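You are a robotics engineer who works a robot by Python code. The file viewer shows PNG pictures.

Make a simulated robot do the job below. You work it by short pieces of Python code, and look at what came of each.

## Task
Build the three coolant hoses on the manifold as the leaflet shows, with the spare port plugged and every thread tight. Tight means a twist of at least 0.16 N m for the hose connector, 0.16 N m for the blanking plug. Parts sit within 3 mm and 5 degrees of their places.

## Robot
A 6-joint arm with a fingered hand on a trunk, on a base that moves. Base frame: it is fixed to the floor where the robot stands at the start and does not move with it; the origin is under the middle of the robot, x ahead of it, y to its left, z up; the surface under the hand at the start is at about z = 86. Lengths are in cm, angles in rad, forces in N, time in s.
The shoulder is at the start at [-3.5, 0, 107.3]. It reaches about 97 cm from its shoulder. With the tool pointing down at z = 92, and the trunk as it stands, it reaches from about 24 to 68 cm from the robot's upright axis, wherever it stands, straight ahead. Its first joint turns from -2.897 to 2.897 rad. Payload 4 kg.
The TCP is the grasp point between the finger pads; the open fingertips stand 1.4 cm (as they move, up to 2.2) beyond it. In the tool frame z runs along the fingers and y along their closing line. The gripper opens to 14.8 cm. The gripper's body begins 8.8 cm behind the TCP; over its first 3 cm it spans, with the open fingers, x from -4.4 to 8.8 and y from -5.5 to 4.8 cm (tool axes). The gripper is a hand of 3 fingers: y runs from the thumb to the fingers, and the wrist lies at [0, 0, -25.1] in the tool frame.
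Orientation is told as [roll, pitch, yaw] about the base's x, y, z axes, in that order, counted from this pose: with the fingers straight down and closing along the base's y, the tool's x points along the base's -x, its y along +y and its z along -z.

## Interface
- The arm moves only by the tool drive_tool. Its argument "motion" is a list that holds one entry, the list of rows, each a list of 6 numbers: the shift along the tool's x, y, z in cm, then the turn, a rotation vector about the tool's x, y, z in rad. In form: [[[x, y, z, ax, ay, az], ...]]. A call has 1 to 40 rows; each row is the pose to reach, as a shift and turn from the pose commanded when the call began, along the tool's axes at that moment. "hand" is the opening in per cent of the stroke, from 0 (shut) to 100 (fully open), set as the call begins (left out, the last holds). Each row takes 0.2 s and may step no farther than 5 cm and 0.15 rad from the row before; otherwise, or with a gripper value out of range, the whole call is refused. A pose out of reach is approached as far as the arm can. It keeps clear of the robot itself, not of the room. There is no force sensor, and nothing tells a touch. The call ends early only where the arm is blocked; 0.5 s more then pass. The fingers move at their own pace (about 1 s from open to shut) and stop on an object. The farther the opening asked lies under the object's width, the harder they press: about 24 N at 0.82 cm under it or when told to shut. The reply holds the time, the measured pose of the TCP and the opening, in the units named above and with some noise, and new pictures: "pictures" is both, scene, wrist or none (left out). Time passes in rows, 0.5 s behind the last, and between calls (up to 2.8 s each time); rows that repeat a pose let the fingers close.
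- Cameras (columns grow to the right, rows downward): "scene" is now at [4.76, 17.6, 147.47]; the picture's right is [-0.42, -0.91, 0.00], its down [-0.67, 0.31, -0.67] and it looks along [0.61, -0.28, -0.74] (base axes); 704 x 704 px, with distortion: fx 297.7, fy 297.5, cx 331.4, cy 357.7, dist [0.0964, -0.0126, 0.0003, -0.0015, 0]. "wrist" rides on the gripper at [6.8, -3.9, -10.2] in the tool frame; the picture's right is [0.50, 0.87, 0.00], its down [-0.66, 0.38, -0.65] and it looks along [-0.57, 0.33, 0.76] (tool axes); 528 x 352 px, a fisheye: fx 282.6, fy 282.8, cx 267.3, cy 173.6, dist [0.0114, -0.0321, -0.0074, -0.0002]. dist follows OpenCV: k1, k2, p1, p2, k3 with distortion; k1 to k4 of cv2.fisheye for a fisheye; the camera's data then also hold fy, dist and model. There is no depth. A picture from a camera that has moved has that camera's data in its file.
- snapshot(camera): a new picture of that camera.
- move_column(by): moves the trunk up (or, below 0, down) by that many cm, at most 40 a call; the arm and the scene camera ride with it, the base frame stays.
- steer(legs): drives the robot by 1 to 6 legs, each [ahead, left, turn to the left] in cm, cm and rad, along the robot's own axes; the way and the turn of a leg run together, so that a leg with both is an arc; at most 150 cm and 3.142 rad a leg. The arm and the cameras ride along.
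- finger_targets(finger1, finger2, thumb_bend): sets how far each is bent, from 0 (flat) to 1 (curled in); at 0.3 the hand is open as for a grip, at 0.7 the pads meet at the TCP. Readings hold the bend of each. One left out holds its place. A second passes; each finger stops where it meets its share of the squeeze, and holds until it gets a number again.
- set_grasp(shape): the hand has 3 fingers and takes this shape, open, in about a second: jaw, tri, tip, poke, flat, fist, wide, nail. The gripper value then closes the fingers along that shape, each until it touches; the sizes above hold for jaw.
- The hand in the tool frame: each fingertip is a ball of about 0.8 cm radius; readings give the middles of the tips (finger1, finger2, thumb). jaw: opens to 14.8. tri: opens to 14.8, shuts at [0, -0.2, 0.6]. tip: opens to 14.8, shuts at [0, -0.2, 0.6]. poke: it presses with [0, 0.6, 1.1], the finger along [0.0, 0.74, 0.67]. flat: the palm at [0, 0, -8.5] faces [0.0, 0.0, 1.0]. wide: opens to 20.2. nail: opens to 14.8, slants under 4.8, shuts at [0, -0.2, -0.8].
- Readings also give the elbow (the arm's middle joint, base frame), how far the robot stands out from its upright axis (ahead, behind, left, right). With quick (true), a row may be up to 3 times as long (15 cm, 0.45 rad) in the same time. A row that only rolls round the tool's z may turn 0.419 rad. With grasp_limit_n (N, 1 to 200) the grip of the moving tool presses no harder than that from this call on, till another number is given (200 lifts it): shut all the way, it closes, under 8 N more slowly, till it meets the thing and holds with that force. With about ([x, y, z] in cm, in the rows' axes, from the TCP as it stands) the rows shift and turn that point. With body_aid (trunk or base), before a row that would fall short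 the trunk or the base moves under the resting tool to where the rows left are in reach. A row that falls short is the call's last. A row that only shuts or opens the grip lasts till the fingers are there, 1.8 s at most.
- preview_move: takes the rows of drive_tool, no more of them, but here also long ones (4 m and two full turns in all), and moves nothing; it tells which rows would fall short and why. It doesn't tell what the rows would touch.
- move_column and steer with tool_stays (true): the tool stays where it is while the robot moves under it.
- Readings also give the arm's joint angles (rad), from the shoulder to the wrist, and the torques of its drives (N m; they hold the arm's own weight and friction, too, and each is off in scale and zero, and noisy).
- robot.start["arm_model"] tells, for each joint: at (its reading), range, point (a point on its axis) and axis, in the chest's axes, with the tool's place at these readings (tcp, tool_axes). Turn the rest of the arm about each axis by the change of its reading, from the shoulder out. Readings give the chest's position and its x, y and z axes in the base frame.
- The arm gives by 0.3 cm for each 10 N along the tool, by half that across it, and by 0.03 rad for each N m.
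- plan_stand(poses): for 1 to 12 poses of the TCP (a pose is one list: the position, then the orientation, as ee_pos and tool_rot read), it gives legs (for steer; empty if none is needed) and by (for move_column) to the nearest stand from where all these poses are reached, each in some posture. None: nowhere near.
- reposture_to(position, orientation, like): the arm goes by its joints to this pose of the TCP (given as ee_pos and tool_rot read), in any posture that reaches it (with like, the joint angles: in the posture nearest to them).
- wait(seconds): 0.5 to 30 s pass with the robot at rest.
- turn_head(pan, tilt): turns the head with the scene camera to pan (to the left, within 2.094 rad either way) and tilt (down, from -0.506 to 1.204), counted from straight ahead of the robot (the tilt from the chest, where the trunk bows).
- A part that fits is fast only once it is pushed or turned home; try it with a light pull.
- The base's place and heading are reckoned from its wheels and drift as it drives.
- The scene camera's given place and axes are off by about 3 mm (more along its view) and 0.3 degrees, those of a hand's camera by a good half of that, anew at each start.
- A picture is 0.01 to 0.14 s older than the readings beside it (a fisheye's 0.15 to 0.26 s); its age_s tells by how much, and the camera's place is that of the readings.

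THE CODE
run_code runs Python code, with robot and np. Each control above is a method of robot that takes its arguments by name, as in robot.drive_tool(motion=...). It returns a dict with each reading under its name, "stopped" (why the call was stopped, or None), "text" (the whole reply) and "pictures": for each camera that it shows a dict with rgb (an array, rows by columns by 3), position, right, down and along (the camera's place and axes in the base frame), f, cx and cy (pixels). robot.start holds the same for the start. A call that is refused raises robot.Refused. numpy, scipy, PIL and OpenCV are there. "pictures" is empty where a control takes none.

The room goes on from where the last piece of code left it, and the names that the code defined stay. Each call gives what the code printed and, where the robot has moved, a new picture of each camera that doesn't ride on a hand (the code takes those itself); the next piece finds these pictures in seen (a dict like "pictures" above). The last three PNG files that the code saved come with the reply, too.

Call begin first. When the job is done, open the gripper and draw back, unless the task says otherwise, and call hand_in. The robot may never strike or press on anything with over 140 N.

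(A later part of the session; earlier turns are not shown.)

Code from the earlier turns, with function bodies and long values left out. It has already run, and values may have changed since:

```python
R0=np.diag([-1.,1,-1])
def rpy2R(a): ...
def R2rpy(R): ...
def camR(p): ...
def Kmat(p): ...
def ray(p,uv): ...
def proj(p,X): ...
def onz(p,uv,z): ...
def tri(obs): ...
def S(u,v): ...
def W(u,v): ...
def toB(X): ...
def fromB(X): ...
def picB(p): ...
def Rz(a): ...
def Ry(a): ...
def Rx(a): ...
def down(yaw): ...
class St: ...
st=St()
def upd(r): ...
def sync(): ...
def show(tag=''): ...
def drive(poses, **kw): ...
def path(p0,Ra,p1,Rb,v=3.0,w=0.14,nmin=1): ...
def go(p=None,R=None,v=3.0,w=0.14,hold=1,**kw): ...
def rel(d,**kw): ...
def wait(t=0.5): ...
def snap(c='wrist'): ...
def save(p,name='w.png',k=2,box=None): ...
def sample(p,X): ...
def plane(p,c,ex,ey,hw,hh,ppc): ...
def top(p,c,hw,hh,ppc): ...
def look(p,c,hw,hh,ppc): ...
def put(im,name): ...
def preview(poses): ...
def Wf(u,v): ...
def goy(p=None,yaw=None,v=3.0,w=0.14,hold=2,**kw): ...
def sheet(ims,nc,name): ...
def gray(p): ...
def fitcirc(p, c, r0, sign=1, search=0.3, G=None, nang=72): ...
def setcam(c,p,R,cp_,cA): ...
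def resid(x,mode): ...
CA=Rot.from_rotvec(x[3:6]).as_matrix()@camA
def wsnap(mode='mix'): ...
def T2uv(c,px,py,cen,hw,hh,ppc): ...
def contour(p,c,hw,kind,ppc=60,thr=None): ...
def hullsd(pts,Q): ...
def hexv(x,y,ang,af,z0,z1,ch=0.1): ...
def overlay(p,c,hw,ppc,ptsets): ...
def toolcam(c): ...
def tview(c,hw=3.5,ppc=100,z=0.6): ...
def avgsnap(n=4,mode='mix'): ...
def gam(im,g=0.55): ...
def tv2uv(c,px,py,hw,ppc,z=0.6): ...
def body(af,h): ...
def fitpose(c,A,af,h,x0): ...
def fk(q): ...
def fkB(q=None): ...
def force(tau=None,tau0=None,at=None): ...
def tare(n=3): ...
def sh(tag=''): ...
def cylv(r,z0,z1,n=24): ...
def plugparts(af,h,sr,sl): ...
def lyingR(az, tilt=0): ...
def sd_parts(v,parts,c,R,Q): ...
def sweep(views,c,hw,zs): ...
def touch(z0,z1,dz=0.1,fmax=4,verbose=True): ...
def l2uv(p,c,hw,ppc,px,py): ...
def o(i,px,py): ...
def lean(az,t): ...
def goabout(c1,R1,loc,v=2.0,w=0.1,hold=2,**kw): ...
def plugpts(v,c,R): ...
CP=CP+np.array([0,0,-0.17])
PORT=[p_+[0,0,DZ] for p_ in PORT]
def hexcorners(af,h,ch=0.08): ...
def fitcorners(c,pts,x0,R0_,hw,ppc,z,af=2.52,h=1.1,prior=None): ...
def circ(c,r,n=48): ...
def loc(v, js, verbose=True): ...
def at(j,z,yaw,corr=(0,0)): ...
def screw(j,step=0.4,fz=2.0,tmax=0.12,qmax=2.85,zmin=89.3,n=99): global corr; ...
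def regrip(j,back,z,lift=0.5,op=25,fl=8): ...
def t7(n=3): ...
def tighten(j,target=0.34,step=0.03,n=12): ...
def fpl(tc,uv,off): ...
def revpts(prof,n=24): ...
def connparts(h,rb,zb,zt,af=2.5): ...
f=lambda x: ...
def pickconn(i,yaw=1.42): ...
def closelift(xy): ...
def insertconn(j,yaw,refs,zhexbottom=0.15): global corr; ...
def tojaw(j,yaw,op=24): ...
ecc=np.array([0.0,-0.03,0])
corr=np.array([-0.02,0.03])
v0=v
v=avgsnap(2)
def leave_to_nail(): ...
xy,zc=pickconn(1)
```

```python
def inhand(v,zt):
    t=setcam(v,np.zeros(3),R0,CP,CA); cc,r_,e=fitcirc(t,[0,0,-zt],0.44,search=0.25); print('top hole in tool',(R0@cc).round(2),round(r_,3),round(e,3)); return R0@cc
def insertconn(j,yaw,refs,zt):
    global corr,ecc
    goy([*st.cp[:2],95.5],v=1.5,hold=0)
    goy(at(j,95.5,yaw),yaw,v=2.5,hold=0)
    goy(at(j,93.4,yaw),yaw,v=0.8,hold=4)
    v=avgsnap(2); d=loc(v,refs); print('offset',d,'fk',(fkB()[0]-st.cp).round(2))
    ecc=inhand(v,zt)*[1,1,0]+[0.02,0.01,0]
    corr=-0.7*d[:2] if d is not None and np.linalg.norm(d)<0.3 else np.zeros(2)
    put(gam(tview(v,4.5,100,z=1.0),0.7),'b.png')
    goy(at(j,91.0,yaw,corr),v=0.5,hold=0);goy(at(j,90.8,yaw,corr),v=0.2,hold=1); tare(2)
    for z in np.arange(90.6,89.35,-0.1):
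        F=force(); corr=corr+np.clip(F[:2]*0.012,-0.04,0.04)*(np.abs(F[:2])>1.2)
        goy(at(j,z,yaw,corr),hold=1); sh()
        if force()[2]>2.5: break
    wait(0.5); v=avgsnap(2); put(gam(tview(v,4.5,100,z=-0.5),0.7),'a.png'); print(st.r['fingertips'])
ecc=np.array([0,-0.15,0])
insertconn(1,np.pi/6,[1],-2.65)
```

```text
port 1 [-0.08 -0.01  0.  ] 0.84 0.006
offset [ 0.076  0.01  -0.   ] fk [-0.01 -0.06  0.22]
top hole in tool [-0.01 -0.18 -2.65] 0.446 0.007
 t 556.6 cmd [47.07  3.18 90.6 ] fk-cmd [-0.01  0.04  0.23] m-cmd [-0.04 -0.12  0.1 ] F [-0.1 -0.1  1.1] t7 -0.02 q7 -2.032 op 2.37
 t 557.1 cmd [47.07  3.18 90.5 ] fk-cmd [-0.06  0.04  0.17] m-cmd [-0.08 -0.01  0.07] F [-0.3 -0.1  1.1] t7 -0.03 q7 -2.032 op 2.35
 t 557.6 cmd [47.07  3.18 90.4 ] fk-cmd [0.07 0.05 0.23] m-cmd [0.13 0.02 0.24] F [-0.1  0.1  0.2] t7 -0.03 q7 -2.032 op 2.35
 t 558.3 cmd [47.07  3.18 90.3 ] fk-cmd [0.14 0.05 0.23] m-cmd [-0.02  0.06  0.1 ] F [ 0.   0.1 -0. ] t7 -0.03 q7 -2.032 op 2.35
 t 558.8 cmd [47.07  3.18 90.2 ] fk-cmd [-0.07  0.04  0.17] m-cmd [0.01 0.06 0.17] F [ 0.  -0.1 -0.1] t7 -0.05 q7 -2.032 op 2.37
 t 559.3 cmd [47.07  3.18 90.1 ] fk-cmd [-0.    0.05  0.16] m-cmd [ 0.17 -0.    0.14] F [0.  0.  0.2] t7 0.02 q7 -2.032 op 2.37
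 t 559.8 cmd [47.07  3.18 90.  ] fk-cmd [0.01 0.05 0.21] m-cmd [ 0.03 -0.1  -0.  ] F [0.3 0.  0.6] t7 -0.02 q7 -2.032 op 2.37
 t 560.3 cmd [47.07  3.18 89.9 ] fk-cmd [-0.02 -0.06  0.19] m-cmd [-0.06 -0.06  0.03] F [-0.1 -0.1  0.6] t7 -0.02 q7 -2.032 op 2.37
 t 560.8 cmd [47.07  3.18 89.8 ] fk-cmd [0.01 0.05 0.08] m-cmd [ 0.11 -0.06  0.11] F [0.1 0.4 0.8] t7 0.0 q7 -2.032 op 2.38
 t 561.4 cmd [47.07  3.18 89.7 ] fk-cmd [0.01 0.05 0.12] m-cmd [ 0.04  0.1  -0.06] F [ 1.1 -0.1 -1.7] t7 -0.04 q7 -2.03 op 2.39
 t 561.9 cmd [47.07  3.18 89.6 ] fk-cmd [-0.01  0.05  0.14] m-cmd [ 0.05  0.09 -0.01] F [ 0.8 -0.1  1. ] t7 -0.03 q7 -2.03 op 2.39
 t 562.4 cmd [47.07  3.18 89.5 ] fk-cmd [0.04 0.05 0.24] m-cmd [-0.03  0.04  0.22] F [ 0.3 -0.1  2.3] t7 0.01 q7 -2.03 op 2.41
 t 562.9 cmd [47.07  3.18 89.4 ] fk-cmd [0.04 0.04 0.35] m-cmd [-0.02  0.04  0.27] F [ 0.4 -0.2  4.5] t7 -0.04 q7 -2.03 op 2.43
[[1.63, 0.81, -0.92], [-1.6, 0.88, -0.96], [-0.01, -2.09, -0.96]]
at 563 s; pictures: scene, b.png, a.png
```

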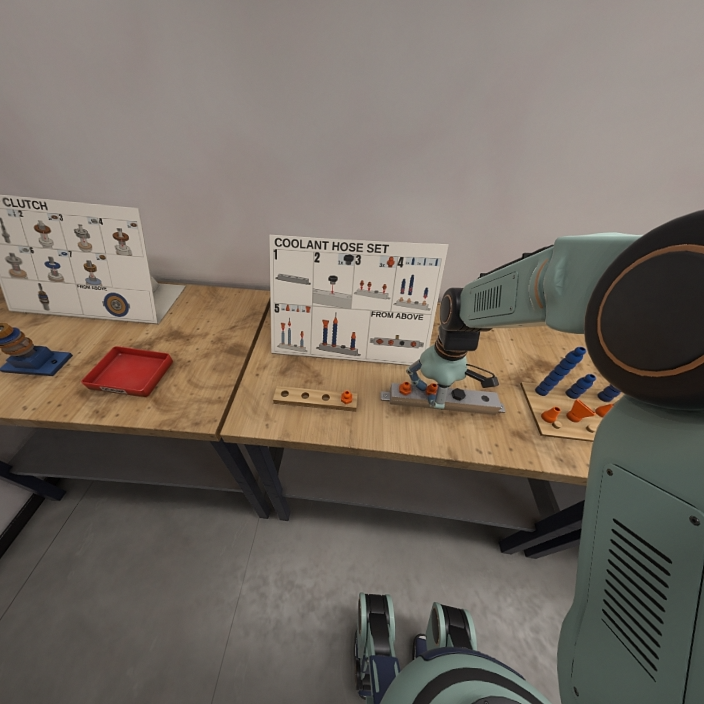

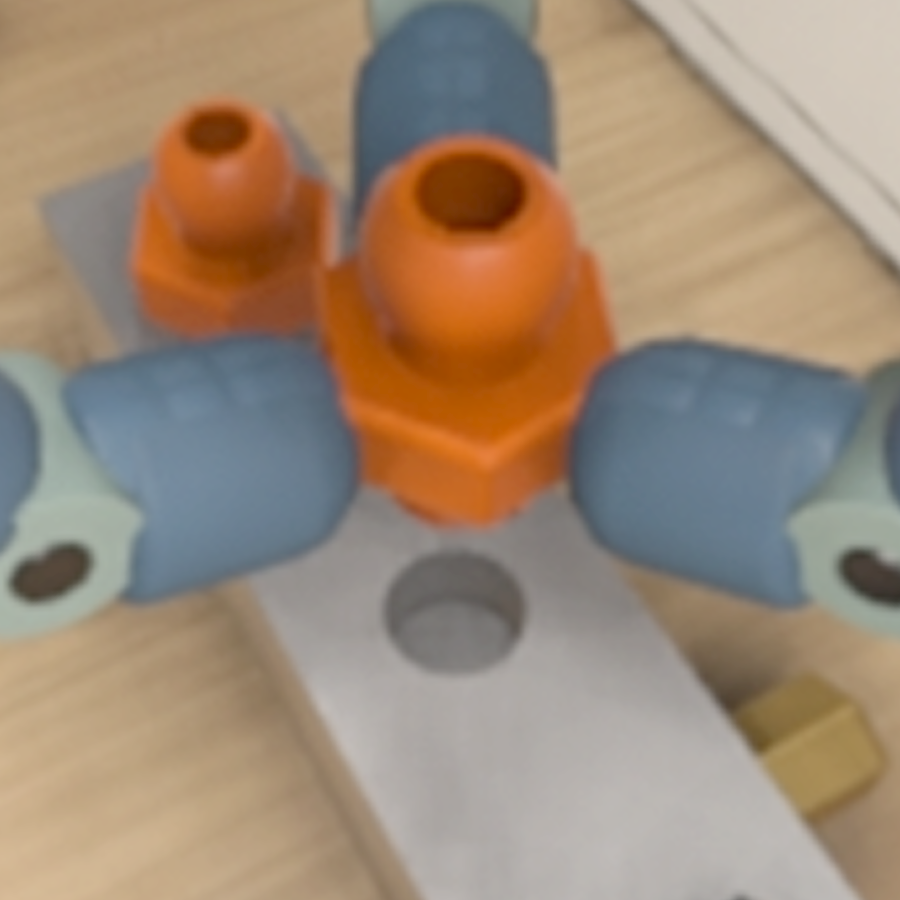

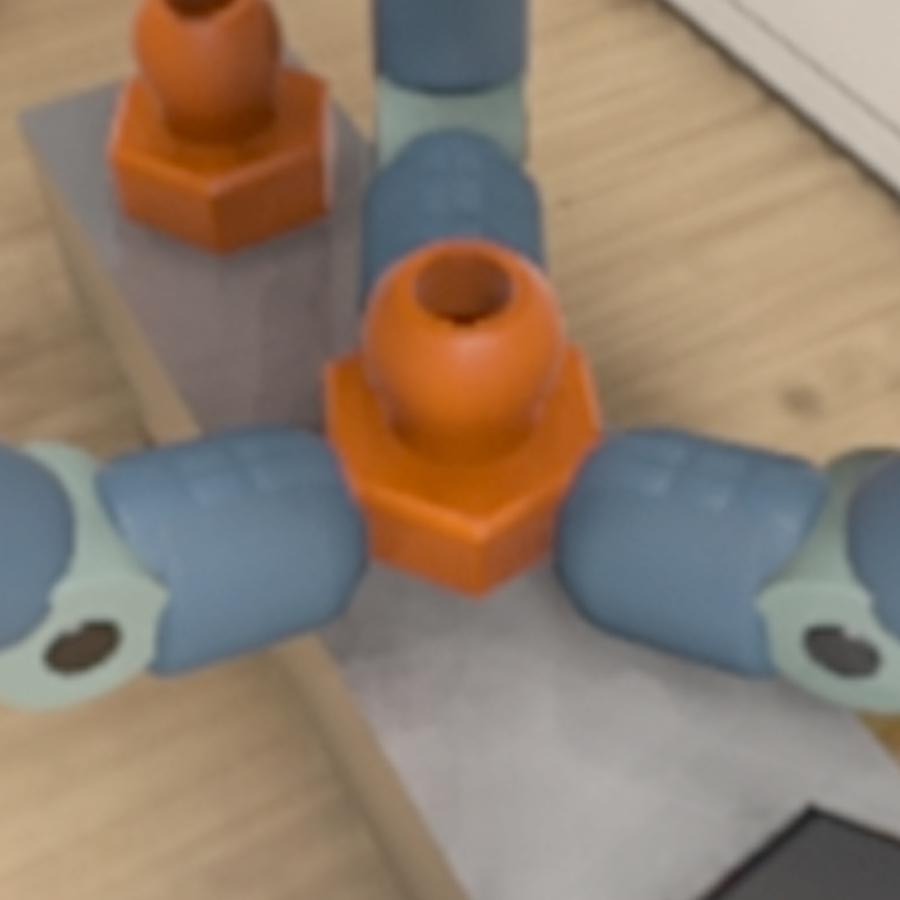

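```python
def tojaw2(j,yaw,op=23):
    goy(at(j,st.cp[2]+0.12,st.yaw,corr),hold=0)
    goy(hand=25,hold=3)
    goy([*st.cp[:2],97],v=1.0,hold=0)
    upd(robot.set_grasp(shape='jaw'))
    goy(None,yaw,w=0.4,hold=0,hand=op)
    goy(None,hold=4)
tojaw2(1,np.pi/6+0.1)
ecc=np.array([0.0,-0.02,0]); corr=np.array([-0.04,0.02])
goy(at(1,93,st.yaw,corr),v=1.0,hold=0); goy(at(1,91.1,st.yaw,corr),v=0.5,hold=2); tare(2)
v=avgsnap(2); put(gam(tview(v,4.5,100,z=0.6),0.7),'b.png')
goy(hand=0,grasp_limit_n=7,hold=6); sh(); print(st.r['fingertips'])
for k in range(3):
    if force()[2]<2: goy(at(1,st.cp[2]-0.05,st.yaw,corr),hold=0); sh()
print(screw(1,step=0.42,zmin=90.88,fz=2.0,qmax=2.72))
wait(0.5); v=avgsnap(2); put(gam(tview(v,4.5,100,z=0.6),0.7),'a.png'); print(st.r['fingertips'])
```

```text
t 575.9 cmd [47.15  3.08 91.1 ] fk-cmd [-0.01  0.04  0.17] m-cmd [0.02 0.03 0.19] F [ 0.5 -1.5  0.4] t7 0.01 q7 -2.133 op 2.15
[[1.64, 1.0, 0.56], [-1.56, 0.89, 0.55], [0.02, -1.9, 0.63]]
 t 576.2 cmd [47.15  3.08 91.05] fk-cmd [-0.01  0.04  0.22] m-cmd [0.02 0.03 0.24] F [ 0.7 -1.6  0.1] t7 -0.04 q7 -2.133 op 2.15
 t 576.6 cmd [47.15  3.08 91.  ] fk-cmd [ 0.13 -0.06  0.28] m-cmd [0.02 0.01 0.26] F [ 0.7 -0.9  2.1] t7 -0.03 q7 -2.133 op 2.15
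yaw 0.20 q7 -1.71 z 91.00 fkz 91.16 corr [-0.04  0.02] F [1.5 0.3 3.1] t7 0.05 op 2.2
yaw -0.22 q7 -1.28 z 91.02 fkz 91.21 corr [-0.03  0.02] F [ 0.8 -0.5  0.1] t7 0.0 op 2.23
yaw -0.64 q7 -0.87 z 90.99 fkz 91.18 corr [-0.03  0.02] F [ 0.1 -0.7  3.1] t7 0.0 op 2.24
yaw -1.06 q7 -0.45 z 91.01 fkz 91.21 corr [-0.03  0.02] F [ 0.3 -0.4  1.3] t7 0.0 op 2.24
yaw -1.48 q7 -0.03 z 90.99 fkz 91.20 corr [-0.03  0.02] F [-0.1 -0.8  0.5] t7 0.02 op 2.24
yaw -1.90 q7 0.39 z 90.97 fkz 91.12 corr [-0.03  0.02] F [-0.1 -0.5  2.5] t7 0.07 op 2.24
yaw -2.32 q7 0.80 z 90.98 fkz 91.20 corr [-0.03  0.02] F [ 0.6 -0.6 -0.1] t7 0.01 op 2.27
yaw -2.74 q7 1.24 z 90.95 fkz 91.11 corr [-0.03  0.02] F [-0.2 -0.2  3.2] t7 -0.03 op 2.27
yaw -3.16 q7 1.65 z 90.96 fkz 91.16 corr [-0.03  0.02] F [ 0.1 -0.5 -0. ] t7 0.04 op 2.27
yaw -3.58 q7 2.06 z 90.93 fkz 91.10 corr [-0.03  0.02] F [-0.5  2.1  0.3] t7 0.06 op 2.26
yaw -4.00 q7 2.49 z 90.91 fkz 91.03 corr [-0.03  0.04] F [0.  0.6 2.6] t7 -0.04 op 2.27
yaw -4.23 q7 2.72 z 90.92 fkz 91.13 corr [-0.03  0.04] F [-0.1 -0.3  4.1] t7 0.01 op 2.27
range
[[1.63, 1.14, 0.51], [-1.68, 1.01, 0.48], [-0.06, -1.83, 0.7]]
at 588 s; pictures: scene, b.png, a.png
```

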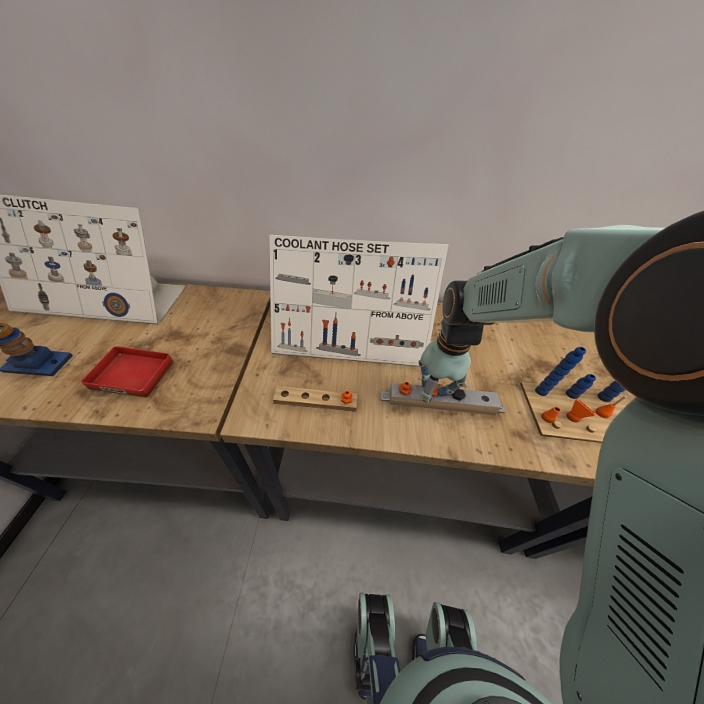

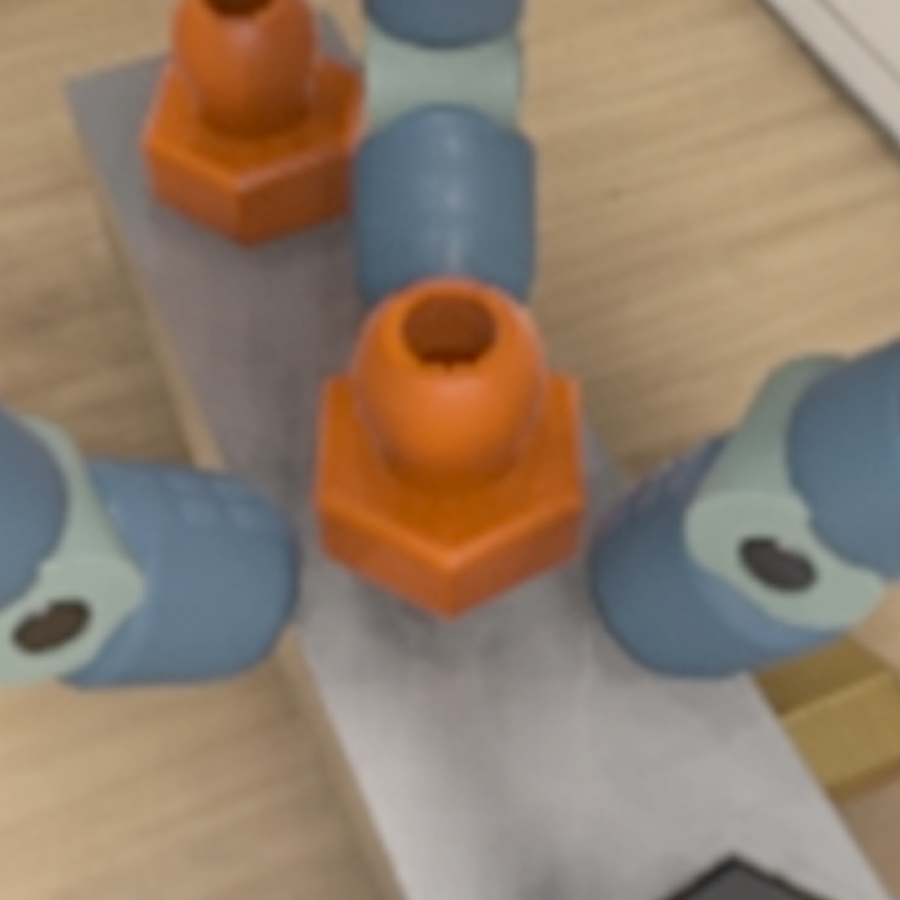

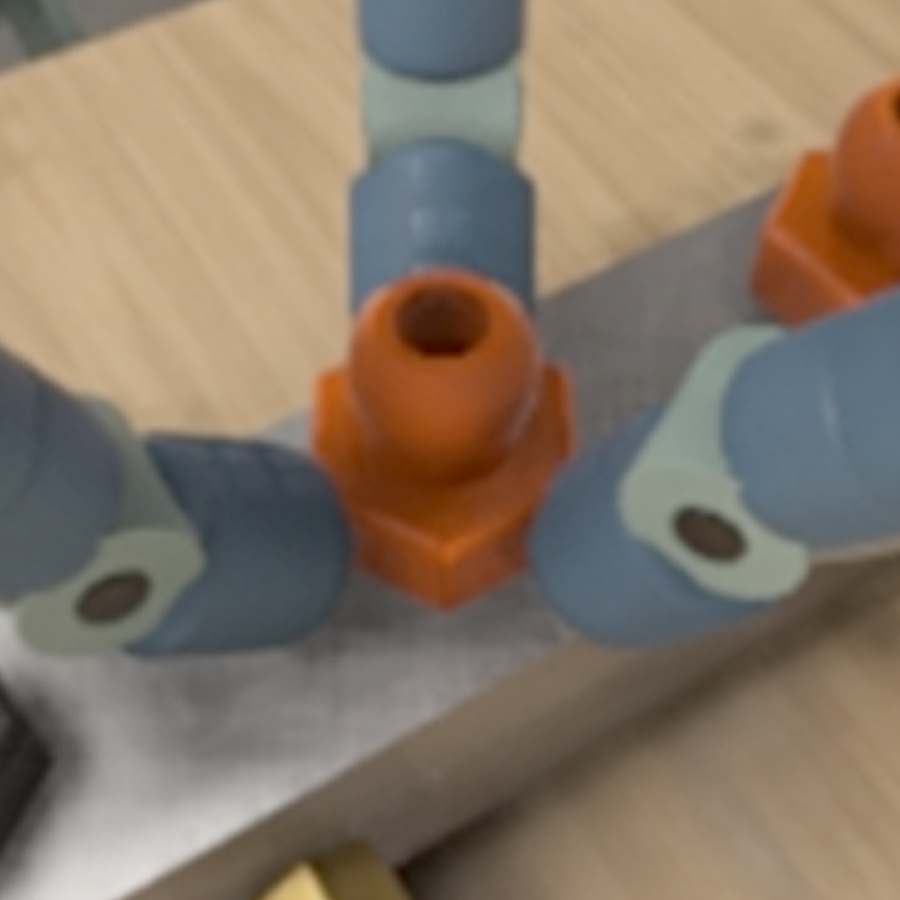

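```python
import io,contextlib
def quiet(f,*a,**k):
    b=io.StringIO()
    with contextlib.redirect_stdout(b): r=f(*a,**k)
    L=b.getvalue().strip().split('\n'); print('\n'.join(L[::3]+L[-1:])); return r
def rounds(j,qmax,back=4*np.pi/3,nr=5,first=0):
    for k in range(first,nr):
        regrip(j,back,90.93 if k<2 else 90.89,lift=1.5,op=22,fl=[9,11,13,14,14][k])
        res=quiet(screw,j,step=0.42 if k<2 else 0.2,zmin=90.87,fz=0.5,qmax=qmax); print(res)
        if res!='range': break
    wait(0.5); v=avgsnap(2); put(gam(tview(v,4.5,100,z=0.6),0.7),'a.png'); print(st.r['fingertips']); return res
rounds(1,2.72)
```

```text
regrip t 597.3 cmd [47.18  3.1  90.93] fk-cmd [-0.02 -0.03  0.15] m-cmd [ 0.05 -0.08  0.03] F [ 0.  -1.1 -0.7] t7 -0.02 q7 -1.463 op 2.19
[[1.56, 0.94, 0.67], [-1.63, 0.97, 0.48], [-0.1, -1.91, 0.57]]
yaw -0.46 q7 -1.05 z 90.91 fkz 91.08 corr [-0.03  0.03] F [ 0.3 -0.1 -0.4] t7 0.03 op 2.16
yaw -1.72 q7 0.22 z 90.87 fkz 91.00 corr [-0.05  0.03] F [-1.   1.   0.2] t7 0.04 op 2.34
yaw -2.98 q7 1.47 z 90.87 fkz 91.02 corr [-0.03  0.03] F [ 0.7 -0.4  0.1] t7 -0.01 op 2.29
yaw -4.23 q7 2.72 z 90.87 fkz 90.92 corr [-0.02  0.03] F [-0.2 -0.3 -0.2] t7 0.03 op 2.34
yaw -4.23 q7 2.72 z 90.87 fkz 90.92 corr [-0.02  0.03] F [-0.2 -0.3 -0.2] t7 0.03 op 2.34
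range
regrip t 616.7 cmd [47.19  3.09 90.93] fk-cmd [ 0.01 -0.06  0.18] m-cmd [0.1  0.02 0.02] F [ 0.4 -2.5 -3. ] t7 0.0 q7 -1.459 op 2.29
[[1.65, 0.9, 0.48], [-1.62, 1.05, 0.51], [-0.07, -1.87, 0.62]]
yaw -0.46 q7 -1.04 z 90.89 fkz 91.00 corr [-0.02  0.01] F [-1.2 -0.3 -3.5] t7 0.01 op 2.29
yaw -1.72 q7 0.22 z 90.87 fkz 91.01 corr [-0.06  0.01] F [-0.7  1.8 -3.3] t7 0.05 op 2.28
yaw -2.98 q7 1.48 z 90.87 fkz 91.00 corr [-0.06  0.02] F [-0.6 -0.5 -3.3] t7 0.04 op 2.28
yaw -4.23 q7 2.73 z 90.87 fkz 91.02 corr [-0.02  0.02] F [-0.4 -0.2 -3.8] t7 -0.02 op 2.28
yaw -4.23 q7 2.73 z 90.87 fkz 91.02 corr [-0.02  0.02] F [-0.4 -0.2 -3.8] t7 -0.02 op 2.28
range
regrip t 636.5 cmd [47.18  3.08 90.89] fk-cmd [-0.06  0.04  0.08] m-cmd [ 0.02  0.04 -0.03] F [ 0.  -0.5 -0.6] t7 -0.03 q7 -1.466 op 2.15
[[1.58, 0.95, 0.56], [-1.58, 0.91, 0.6], [-0.04, -1.98, 0.6]]
yaw -0.25 q7 -1.26 z 90.87 fkz 91.00 corr [-0.02  0.02] F [ 0.3 -0.2  0.3] t7 0.07 op 2.13
yaw -0.85 q7 -0.66 z 90.87 fkz 91.02 corr [-0.02  0.02] F [ 0.2  0.2 -0.2] t7 0.08 op 2.14
yaw -1.45 q7 -0.06 z 90.87 fkz 90.99 corr [-0.02  0.04] F [ 1.6 -0.3 -4.7] t7 -0.01 op 2.21
yaw -2.05 q7 0.54 z 90.87 fkz 90.99 corr [0.01 0.04] F [-1.1 -0.9 -4.8] t7 -0.02 op 2.12
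yaw -2.65 q7 1.13 z 90.87 fkz 90.99 corr [0.02 0.03] F [-0.1 -1.3 -2.3] t7 -0.05 op 2.14
yaw -3.25 q7 1.73 z 90.87 fkz 91.01 corr [ 0.02 -0.  ] F [-0.6 -1.  -3.4] t7 -0.04 op 2.12
yaw -3.85 q7 2.33 z 90.87 fkz 90.96 corr [ 0.02 -0.01] F [-0.6 -2.7 -2.8] t7 -0.01 op 2.12
yaw -4.23 q7 2.72 z 90.87 fkz 91.00 corr [ 0.02 -0.03] F [-0.6 -0.4 -3.3] t7 0.02 op 2.08
range
regrip t 663.6 cmd [47.22  3.03 90.89] fk-cmd [ 0.06 -0.02  0.25] m-cmd [ 0.01 -0.05  0.19] F [-0.2 -1.4 -0.3] t7 -0.01 q7 -1.464 op 1.99
[[1.66, 1.04, 0.59], [-1.64, 0.93, 0.64], [-0.07, -1.7, 0.63]]
yaw -0.25 q7 -1.27 z 90.88 fkz 91.07 corr [ 0.02 -0.04] F [-1.  -1.7  2.1] t7 0.03 op 2.04
yaw -0.85 q7 -0.67 z 90.91 fkz 91.02 corr [-0.01 -0.06] F [-2.8 -0.5  0.2] t7 0.06 op 2.13
yaw -1.25 q7 -0.27 z 90.90 fkz 91.09 corr [-0.05 -0.06] F [-2.4 -1.3  0.1] t7 0.16 op 1.97
torque
[[1.65, 0.99, 0.6], [-1.5, 1.06, 0.58], [-0.07, -1.7, 0.63]]
at 669 s; pictures: scene, a.png
```

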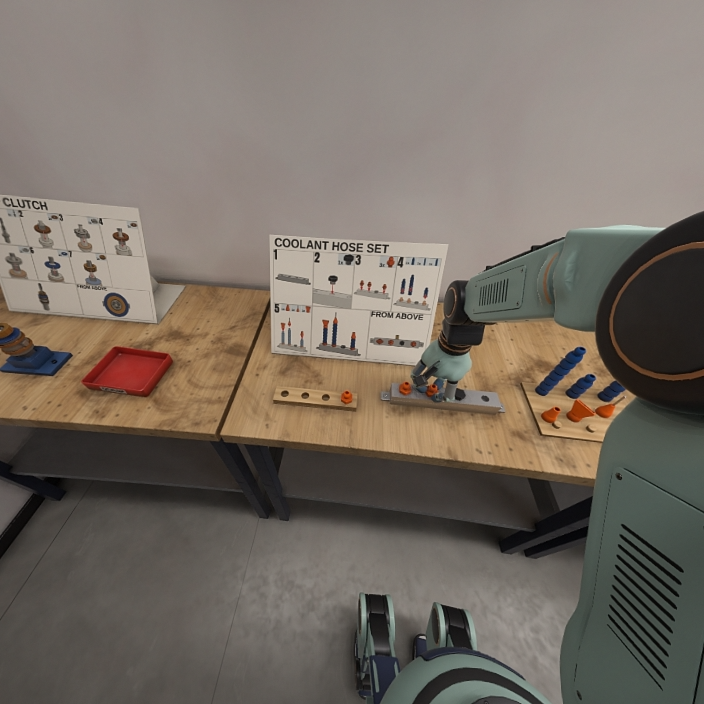

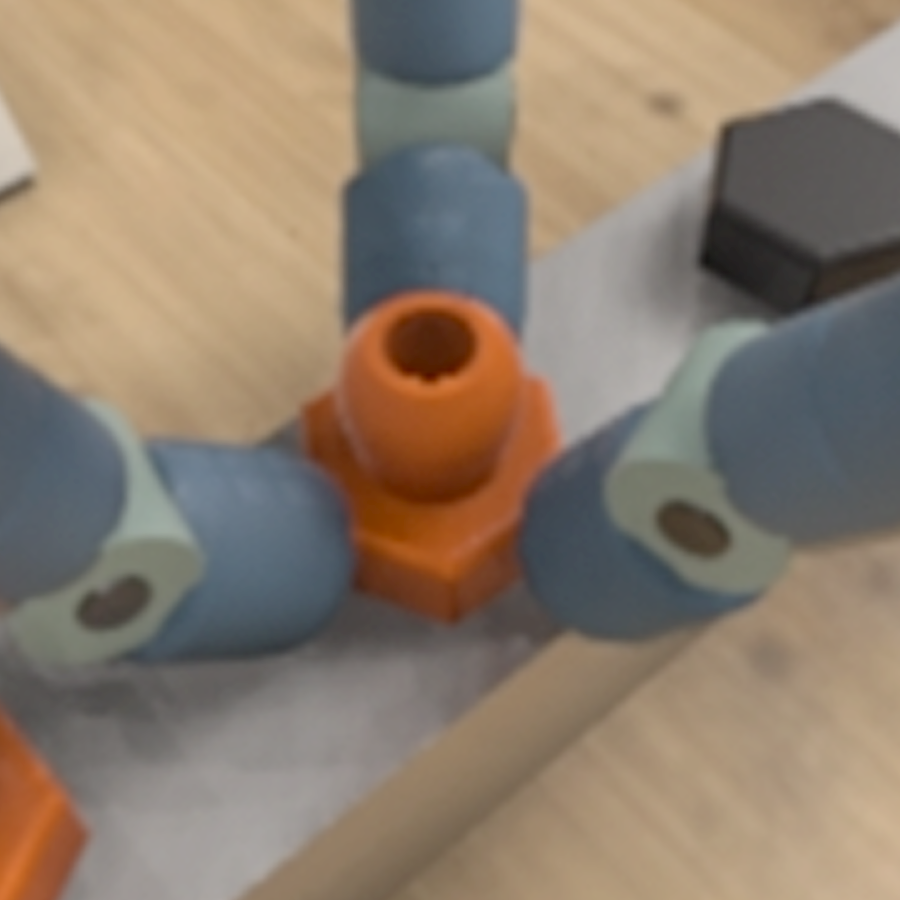

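```python
v0=avgsnap(2)
h=tighten(1,target=0.28,step=0.045,n=7)
wait(0.5); v=avgsnap(2); sheet([gam(top(k,PORT[1]+[0,0,1.0],3,3,120),0.7) for k in(v0,v)],2,'a.png')
```

```text
yaw -1.290 q7 -0.232 t7 0.153 F [-2.7 -0.7  0.2] op 2.02 [[1.65, 0.99, 0.6], [-1.5, 1.06, 0.58], [-0.07, -1.7, 0.63]]
yaw -1.335 q7 -0.183 t7 0.160 F [-2.9 -0.6 -0.4] op 2.0 [[1.55, 1.02, 0.61], [-1.57, 1.02, 0.57], [-0.07, -1.7, 0.63]]
yaw -1.380 q7 -0.136 t7 0.237 F [-2.9 -0.8  0.7] op 2.0 [[1.55, 1.02, 0.61], [-1.57, 1.02, 0.57], [-0.07, -1.7, 0.63]]
yaw -1.425 q7 -0.098 t7 0.233 F [-3.  -1.1  0.2] op 2.0 [[1.55, 1.02, 0.61], [-1.57, 1.02, 0.57], [-0.07, -1.7, 0.63]]
yaw -1.470 q7 -0.047 t7 0.243 F [-2.8 -0.8  0.1] op 2.1 [[1.55, 1.02, 0.61], [-1.57, 1.02, 0.57], [-0.07, -1.7, 0.63]]
yaw -1.515 q7 -0.007 t7 0.273 F [-2.8 -1.6  0.2] op 2.13 [[1.71, 1.0, 0.65], [-1.55, 0.98, 0.61], [-0.07, -1.7, 0.63]]
yaw -1.560 q7 0.038 t7 0.297 F [-2.6 -1.3 -0.5] op 2.1 [[1.71, 1.0, 0.65], [-1.55, 0.98, 0.61], [-0.07, -1.7, 0.63]]
at 680 s; pictures: scene, a.png
```

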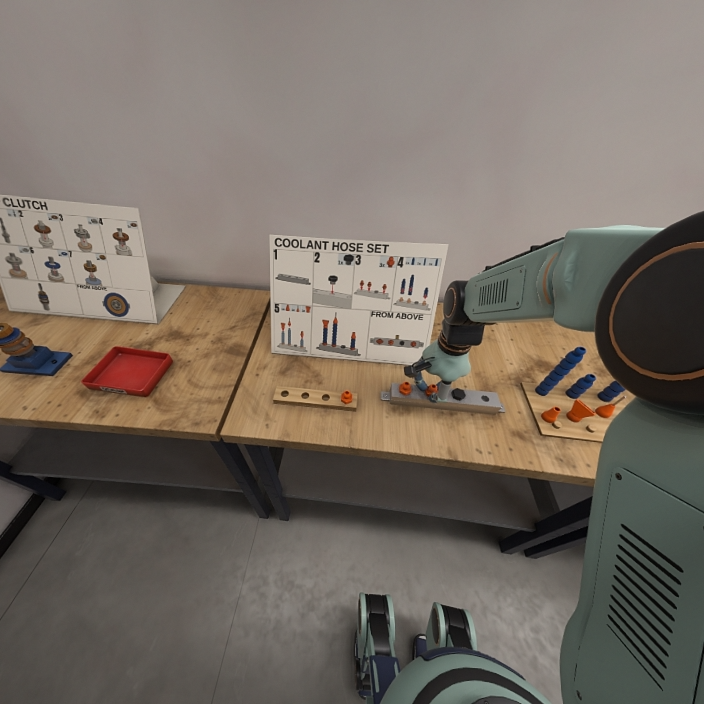

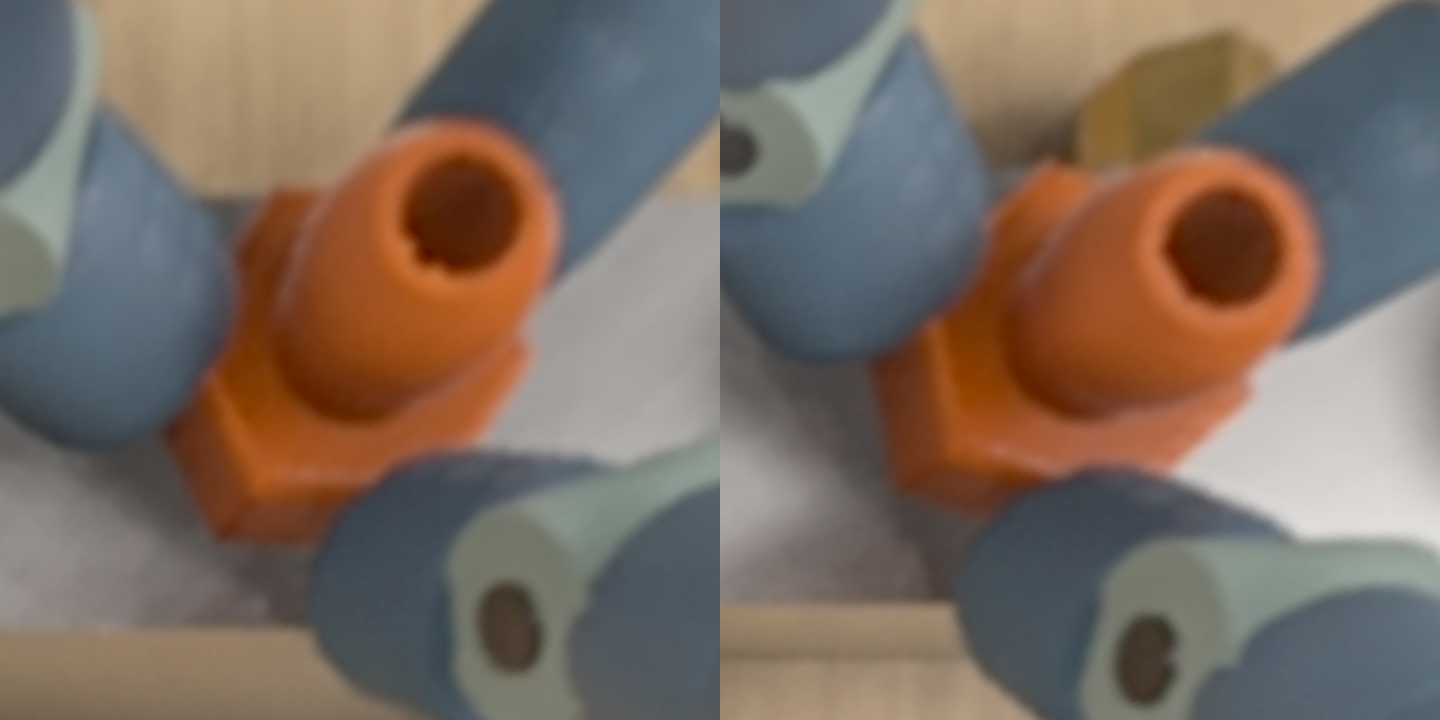

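```python
leave_to_nail()
goy([46,12,97],0.0,w=0.14,hold=0,hand=26)
xy,zc=pickconn(2,yaw=1.55)
goy([*xy,zc+0.14],hold=2); sh()
o_=closelift(xy)
```

```text
after release 0.0
seen [44.29  22.596 90.39 ] 0.42511852085290197 0.01047644605430399
   88.0 [ 0.   0.6 -0.3] 88.12 88.12
   87.9 [-0.1  0.1  0.2] 88.02 88.0
   87.8 [ 0.3  0.2 -0.2] 87.91 87.91
   87.7 [-0.1  0.2  0. ] 87.91 87.91
   87.6 [-0.6 -0.1  2.8] 87.81 87.76
contact z 87.6845637708758
 t 699.1 cmd [44.32 22.61 87.82] fk-cmd [0.02 0.02 0.09] m-cmd [-0.01  0.   -0.07] F [-0.3  0.2  0.4] t7 0.04 q7 -2.609 op 3.83
 t 701.5 cmd [44.32 22.61 87.82] fk-cmd [0.02 0.02 0.09] m-cmd [-0.01  0.   -0.07] F [ 0.1  0.1 -0.6] t7 -0.05 q7 -2.609 op 2.28
[[1.55, 0.91, -0.94], [-1.63, 0.92, -0.73], [-0.01, -2.03, -0.84]]
 t 702.5 cmd [44.32 22.61 88.32] fk-cmd [0.04 0.01 0.17] m-cmd [ 0.08 -0.13  0.03] F [0.1 0.2 0.5] t7 -0.04 q7 -2.611 op 2.28
 t 703.7 cmd [44.32 22.61 89.82] fk-cmd [0.   0.04 0.11] m-cmd [-0.06 -0.01  0.09] F [-0.4  0.2  0.6] t7 -0.04 q7 -2.611 op 2.35
[[1.64, 0.86, -0.98], [-1.58, 0.83, -0.86], [-0.01, -2.03, -0.84]]
top hole in tool [-0.07  0.02 -2.57] 0.435 0.008
top hole in tool [-0.07  0.02 -2.57] 0.434 0.008
top hole in tool [-0.03 -0.08 -2.57] 0.446 0.007
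at 706 s; pictures: scene, a.png
```

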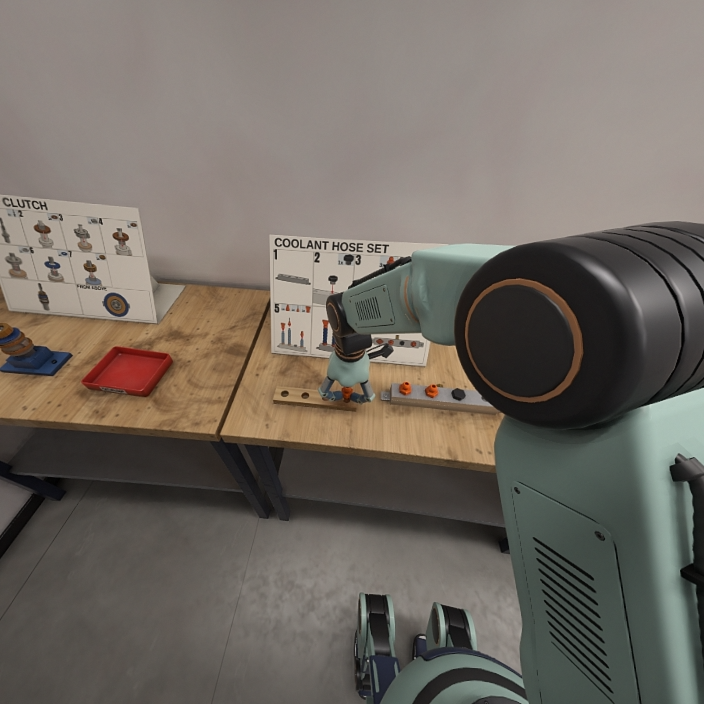

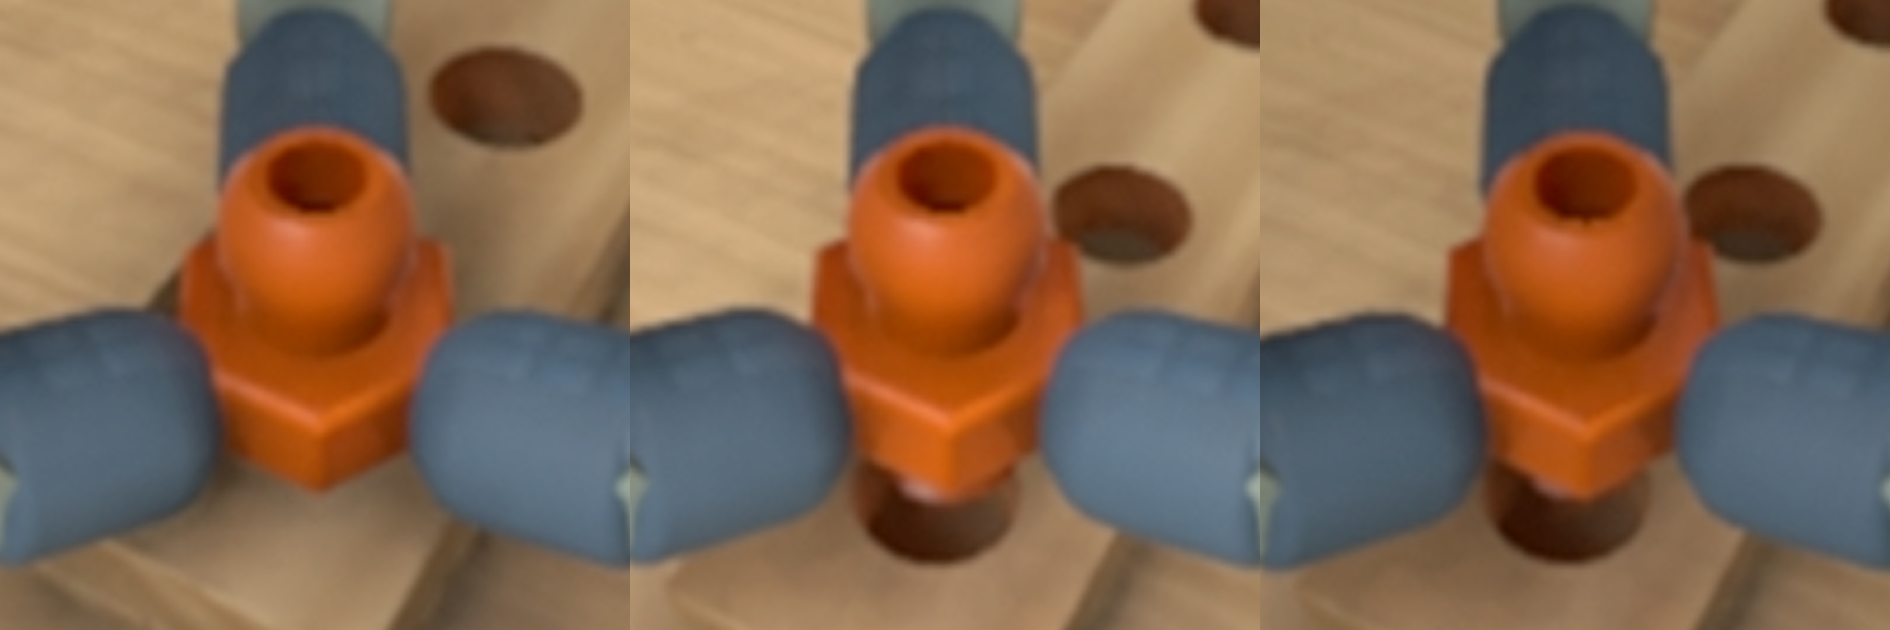

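```python
ecc=np.array([0,-0.08,0])
insertconn(3,0.0,[3],-2.57)
```

```text
port 3 [-0.16  0.    0.  ] 0.842 0.006
offset [ 0.155 -0.003 -0.   ] fk [0.05 0.07 0.11]
top hole in tool [-0.07 -0.06 -2.57] 0.442 0.009
 t 714.6 cmd [46.99 -8.9  90.6 ] fk-cmd [ 0.14 -0.04  0.16] m-cmd [ 0.21 -0.11  0.12] F [-0.2 -0.1  0.4] t7 0.0 q7 -1.792 op 2.36
 t 715.3 cmd [46.99 -8.9  90.5 ] fk-cmd [ 0.02 -0.03  0.1 ] m-cmd [ 0.14  0.   -0.03] F [-0.   0.1 -0. ] t7 -0.01 q7 -1.792 op 2.36
 t 715.8 cmd [46.99 -8.9  90.4 ] fk-cmd [ 0.02 -0.03  0.15] m-cmd [-0.03 -0.06  0.06] F [-0.  -0.   0.6] t7 -0.04 q7 -1.792 op 2.36
 t 716.3 cmd [46.99 -8.9  90.3 ] fk-cmd [ 0.04 -0.04  0.15] m-cmd [ 0.   -0.03  0.06] F [0.2 0.1 0.3] t7 0.01 q7 -1.792 op 2.36
 t 716.8 cmd [46.99 -8.9  90.2 ] fk-cmd [ 0.04 -0.04  0.25] m-cmd [-0.   -0.02  0.17] F [0.1 0.1 0.5] t7 -0.01 q7 -1.792 op 2.36
 t 717.5 cmd [46.99 -8.9  90.1 ] fk-cmd [ 0.06 -0.05  0.21] m-cmd [0.14 0.02 0.09] F [-0.2  0.2  0.9] t7 -0.06 q7 -1.792 op 2.36
 t 717.9 cmd [46.99 -8.9  90.  ] fk-cmd [ 0.05 -0.05  0.21] m-cmd [ 0.09 -0.03  0.06] F [-0.1  0.2 -0. ] t7 0.02 q7 -1.792 op 2.36
 t 718.4 cmd [46.99 -8.9  89.9 ] fk-cmd [ 0.13 -0.07  0.26] m-cmd [ 0.13 -0.07  0.21] F [-0.  -0.   0.4] t7 -0.06 q7 -1.792 op 2.36
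 t 718.9 cmd [46.99 -8.9  89.8 ] fk-cmd [ 0.05 -0.07  0.2 ] m-cmd [0.06 0.1  0.11] F [ 0.2  0.4 -0. ] t7 0.04 q7 -1.792 op 2.36
 t 719.6 cmd [46.99 -8.9  89.7 ] fk-cmd [0.06 0.04 0.2 ] m-cmd [0.06 0.05 0.06] F [0.7 0.5 0.1] t7 -0.02 q7 -1.792 op 2.36
 t 720.1 cmd [46.99 -8.9  89.6 ] fk-cmd [0.08 0.03 0.2 ] m-cmd [0.06 0.06 0.13] F [0.3 0.2 2. ] t7 -0.04 q7 -1.792 op 2.36
 t 720.6 cmd [46.99 -8.9  89.5 ] fk-cmd [0.13 0.01 0.31] m-cmd [0.11 0.02 0.15] F [0.5 0.1 3.5] t7 -0.01 q7 -1.792 op 2.39
[[1.63, 0.91, -0.96], [-1.63, 0.9, -0.97], [0.03, -1.89, -0.92]]
at 721 s; pictures: scene, b.png, a.png
```

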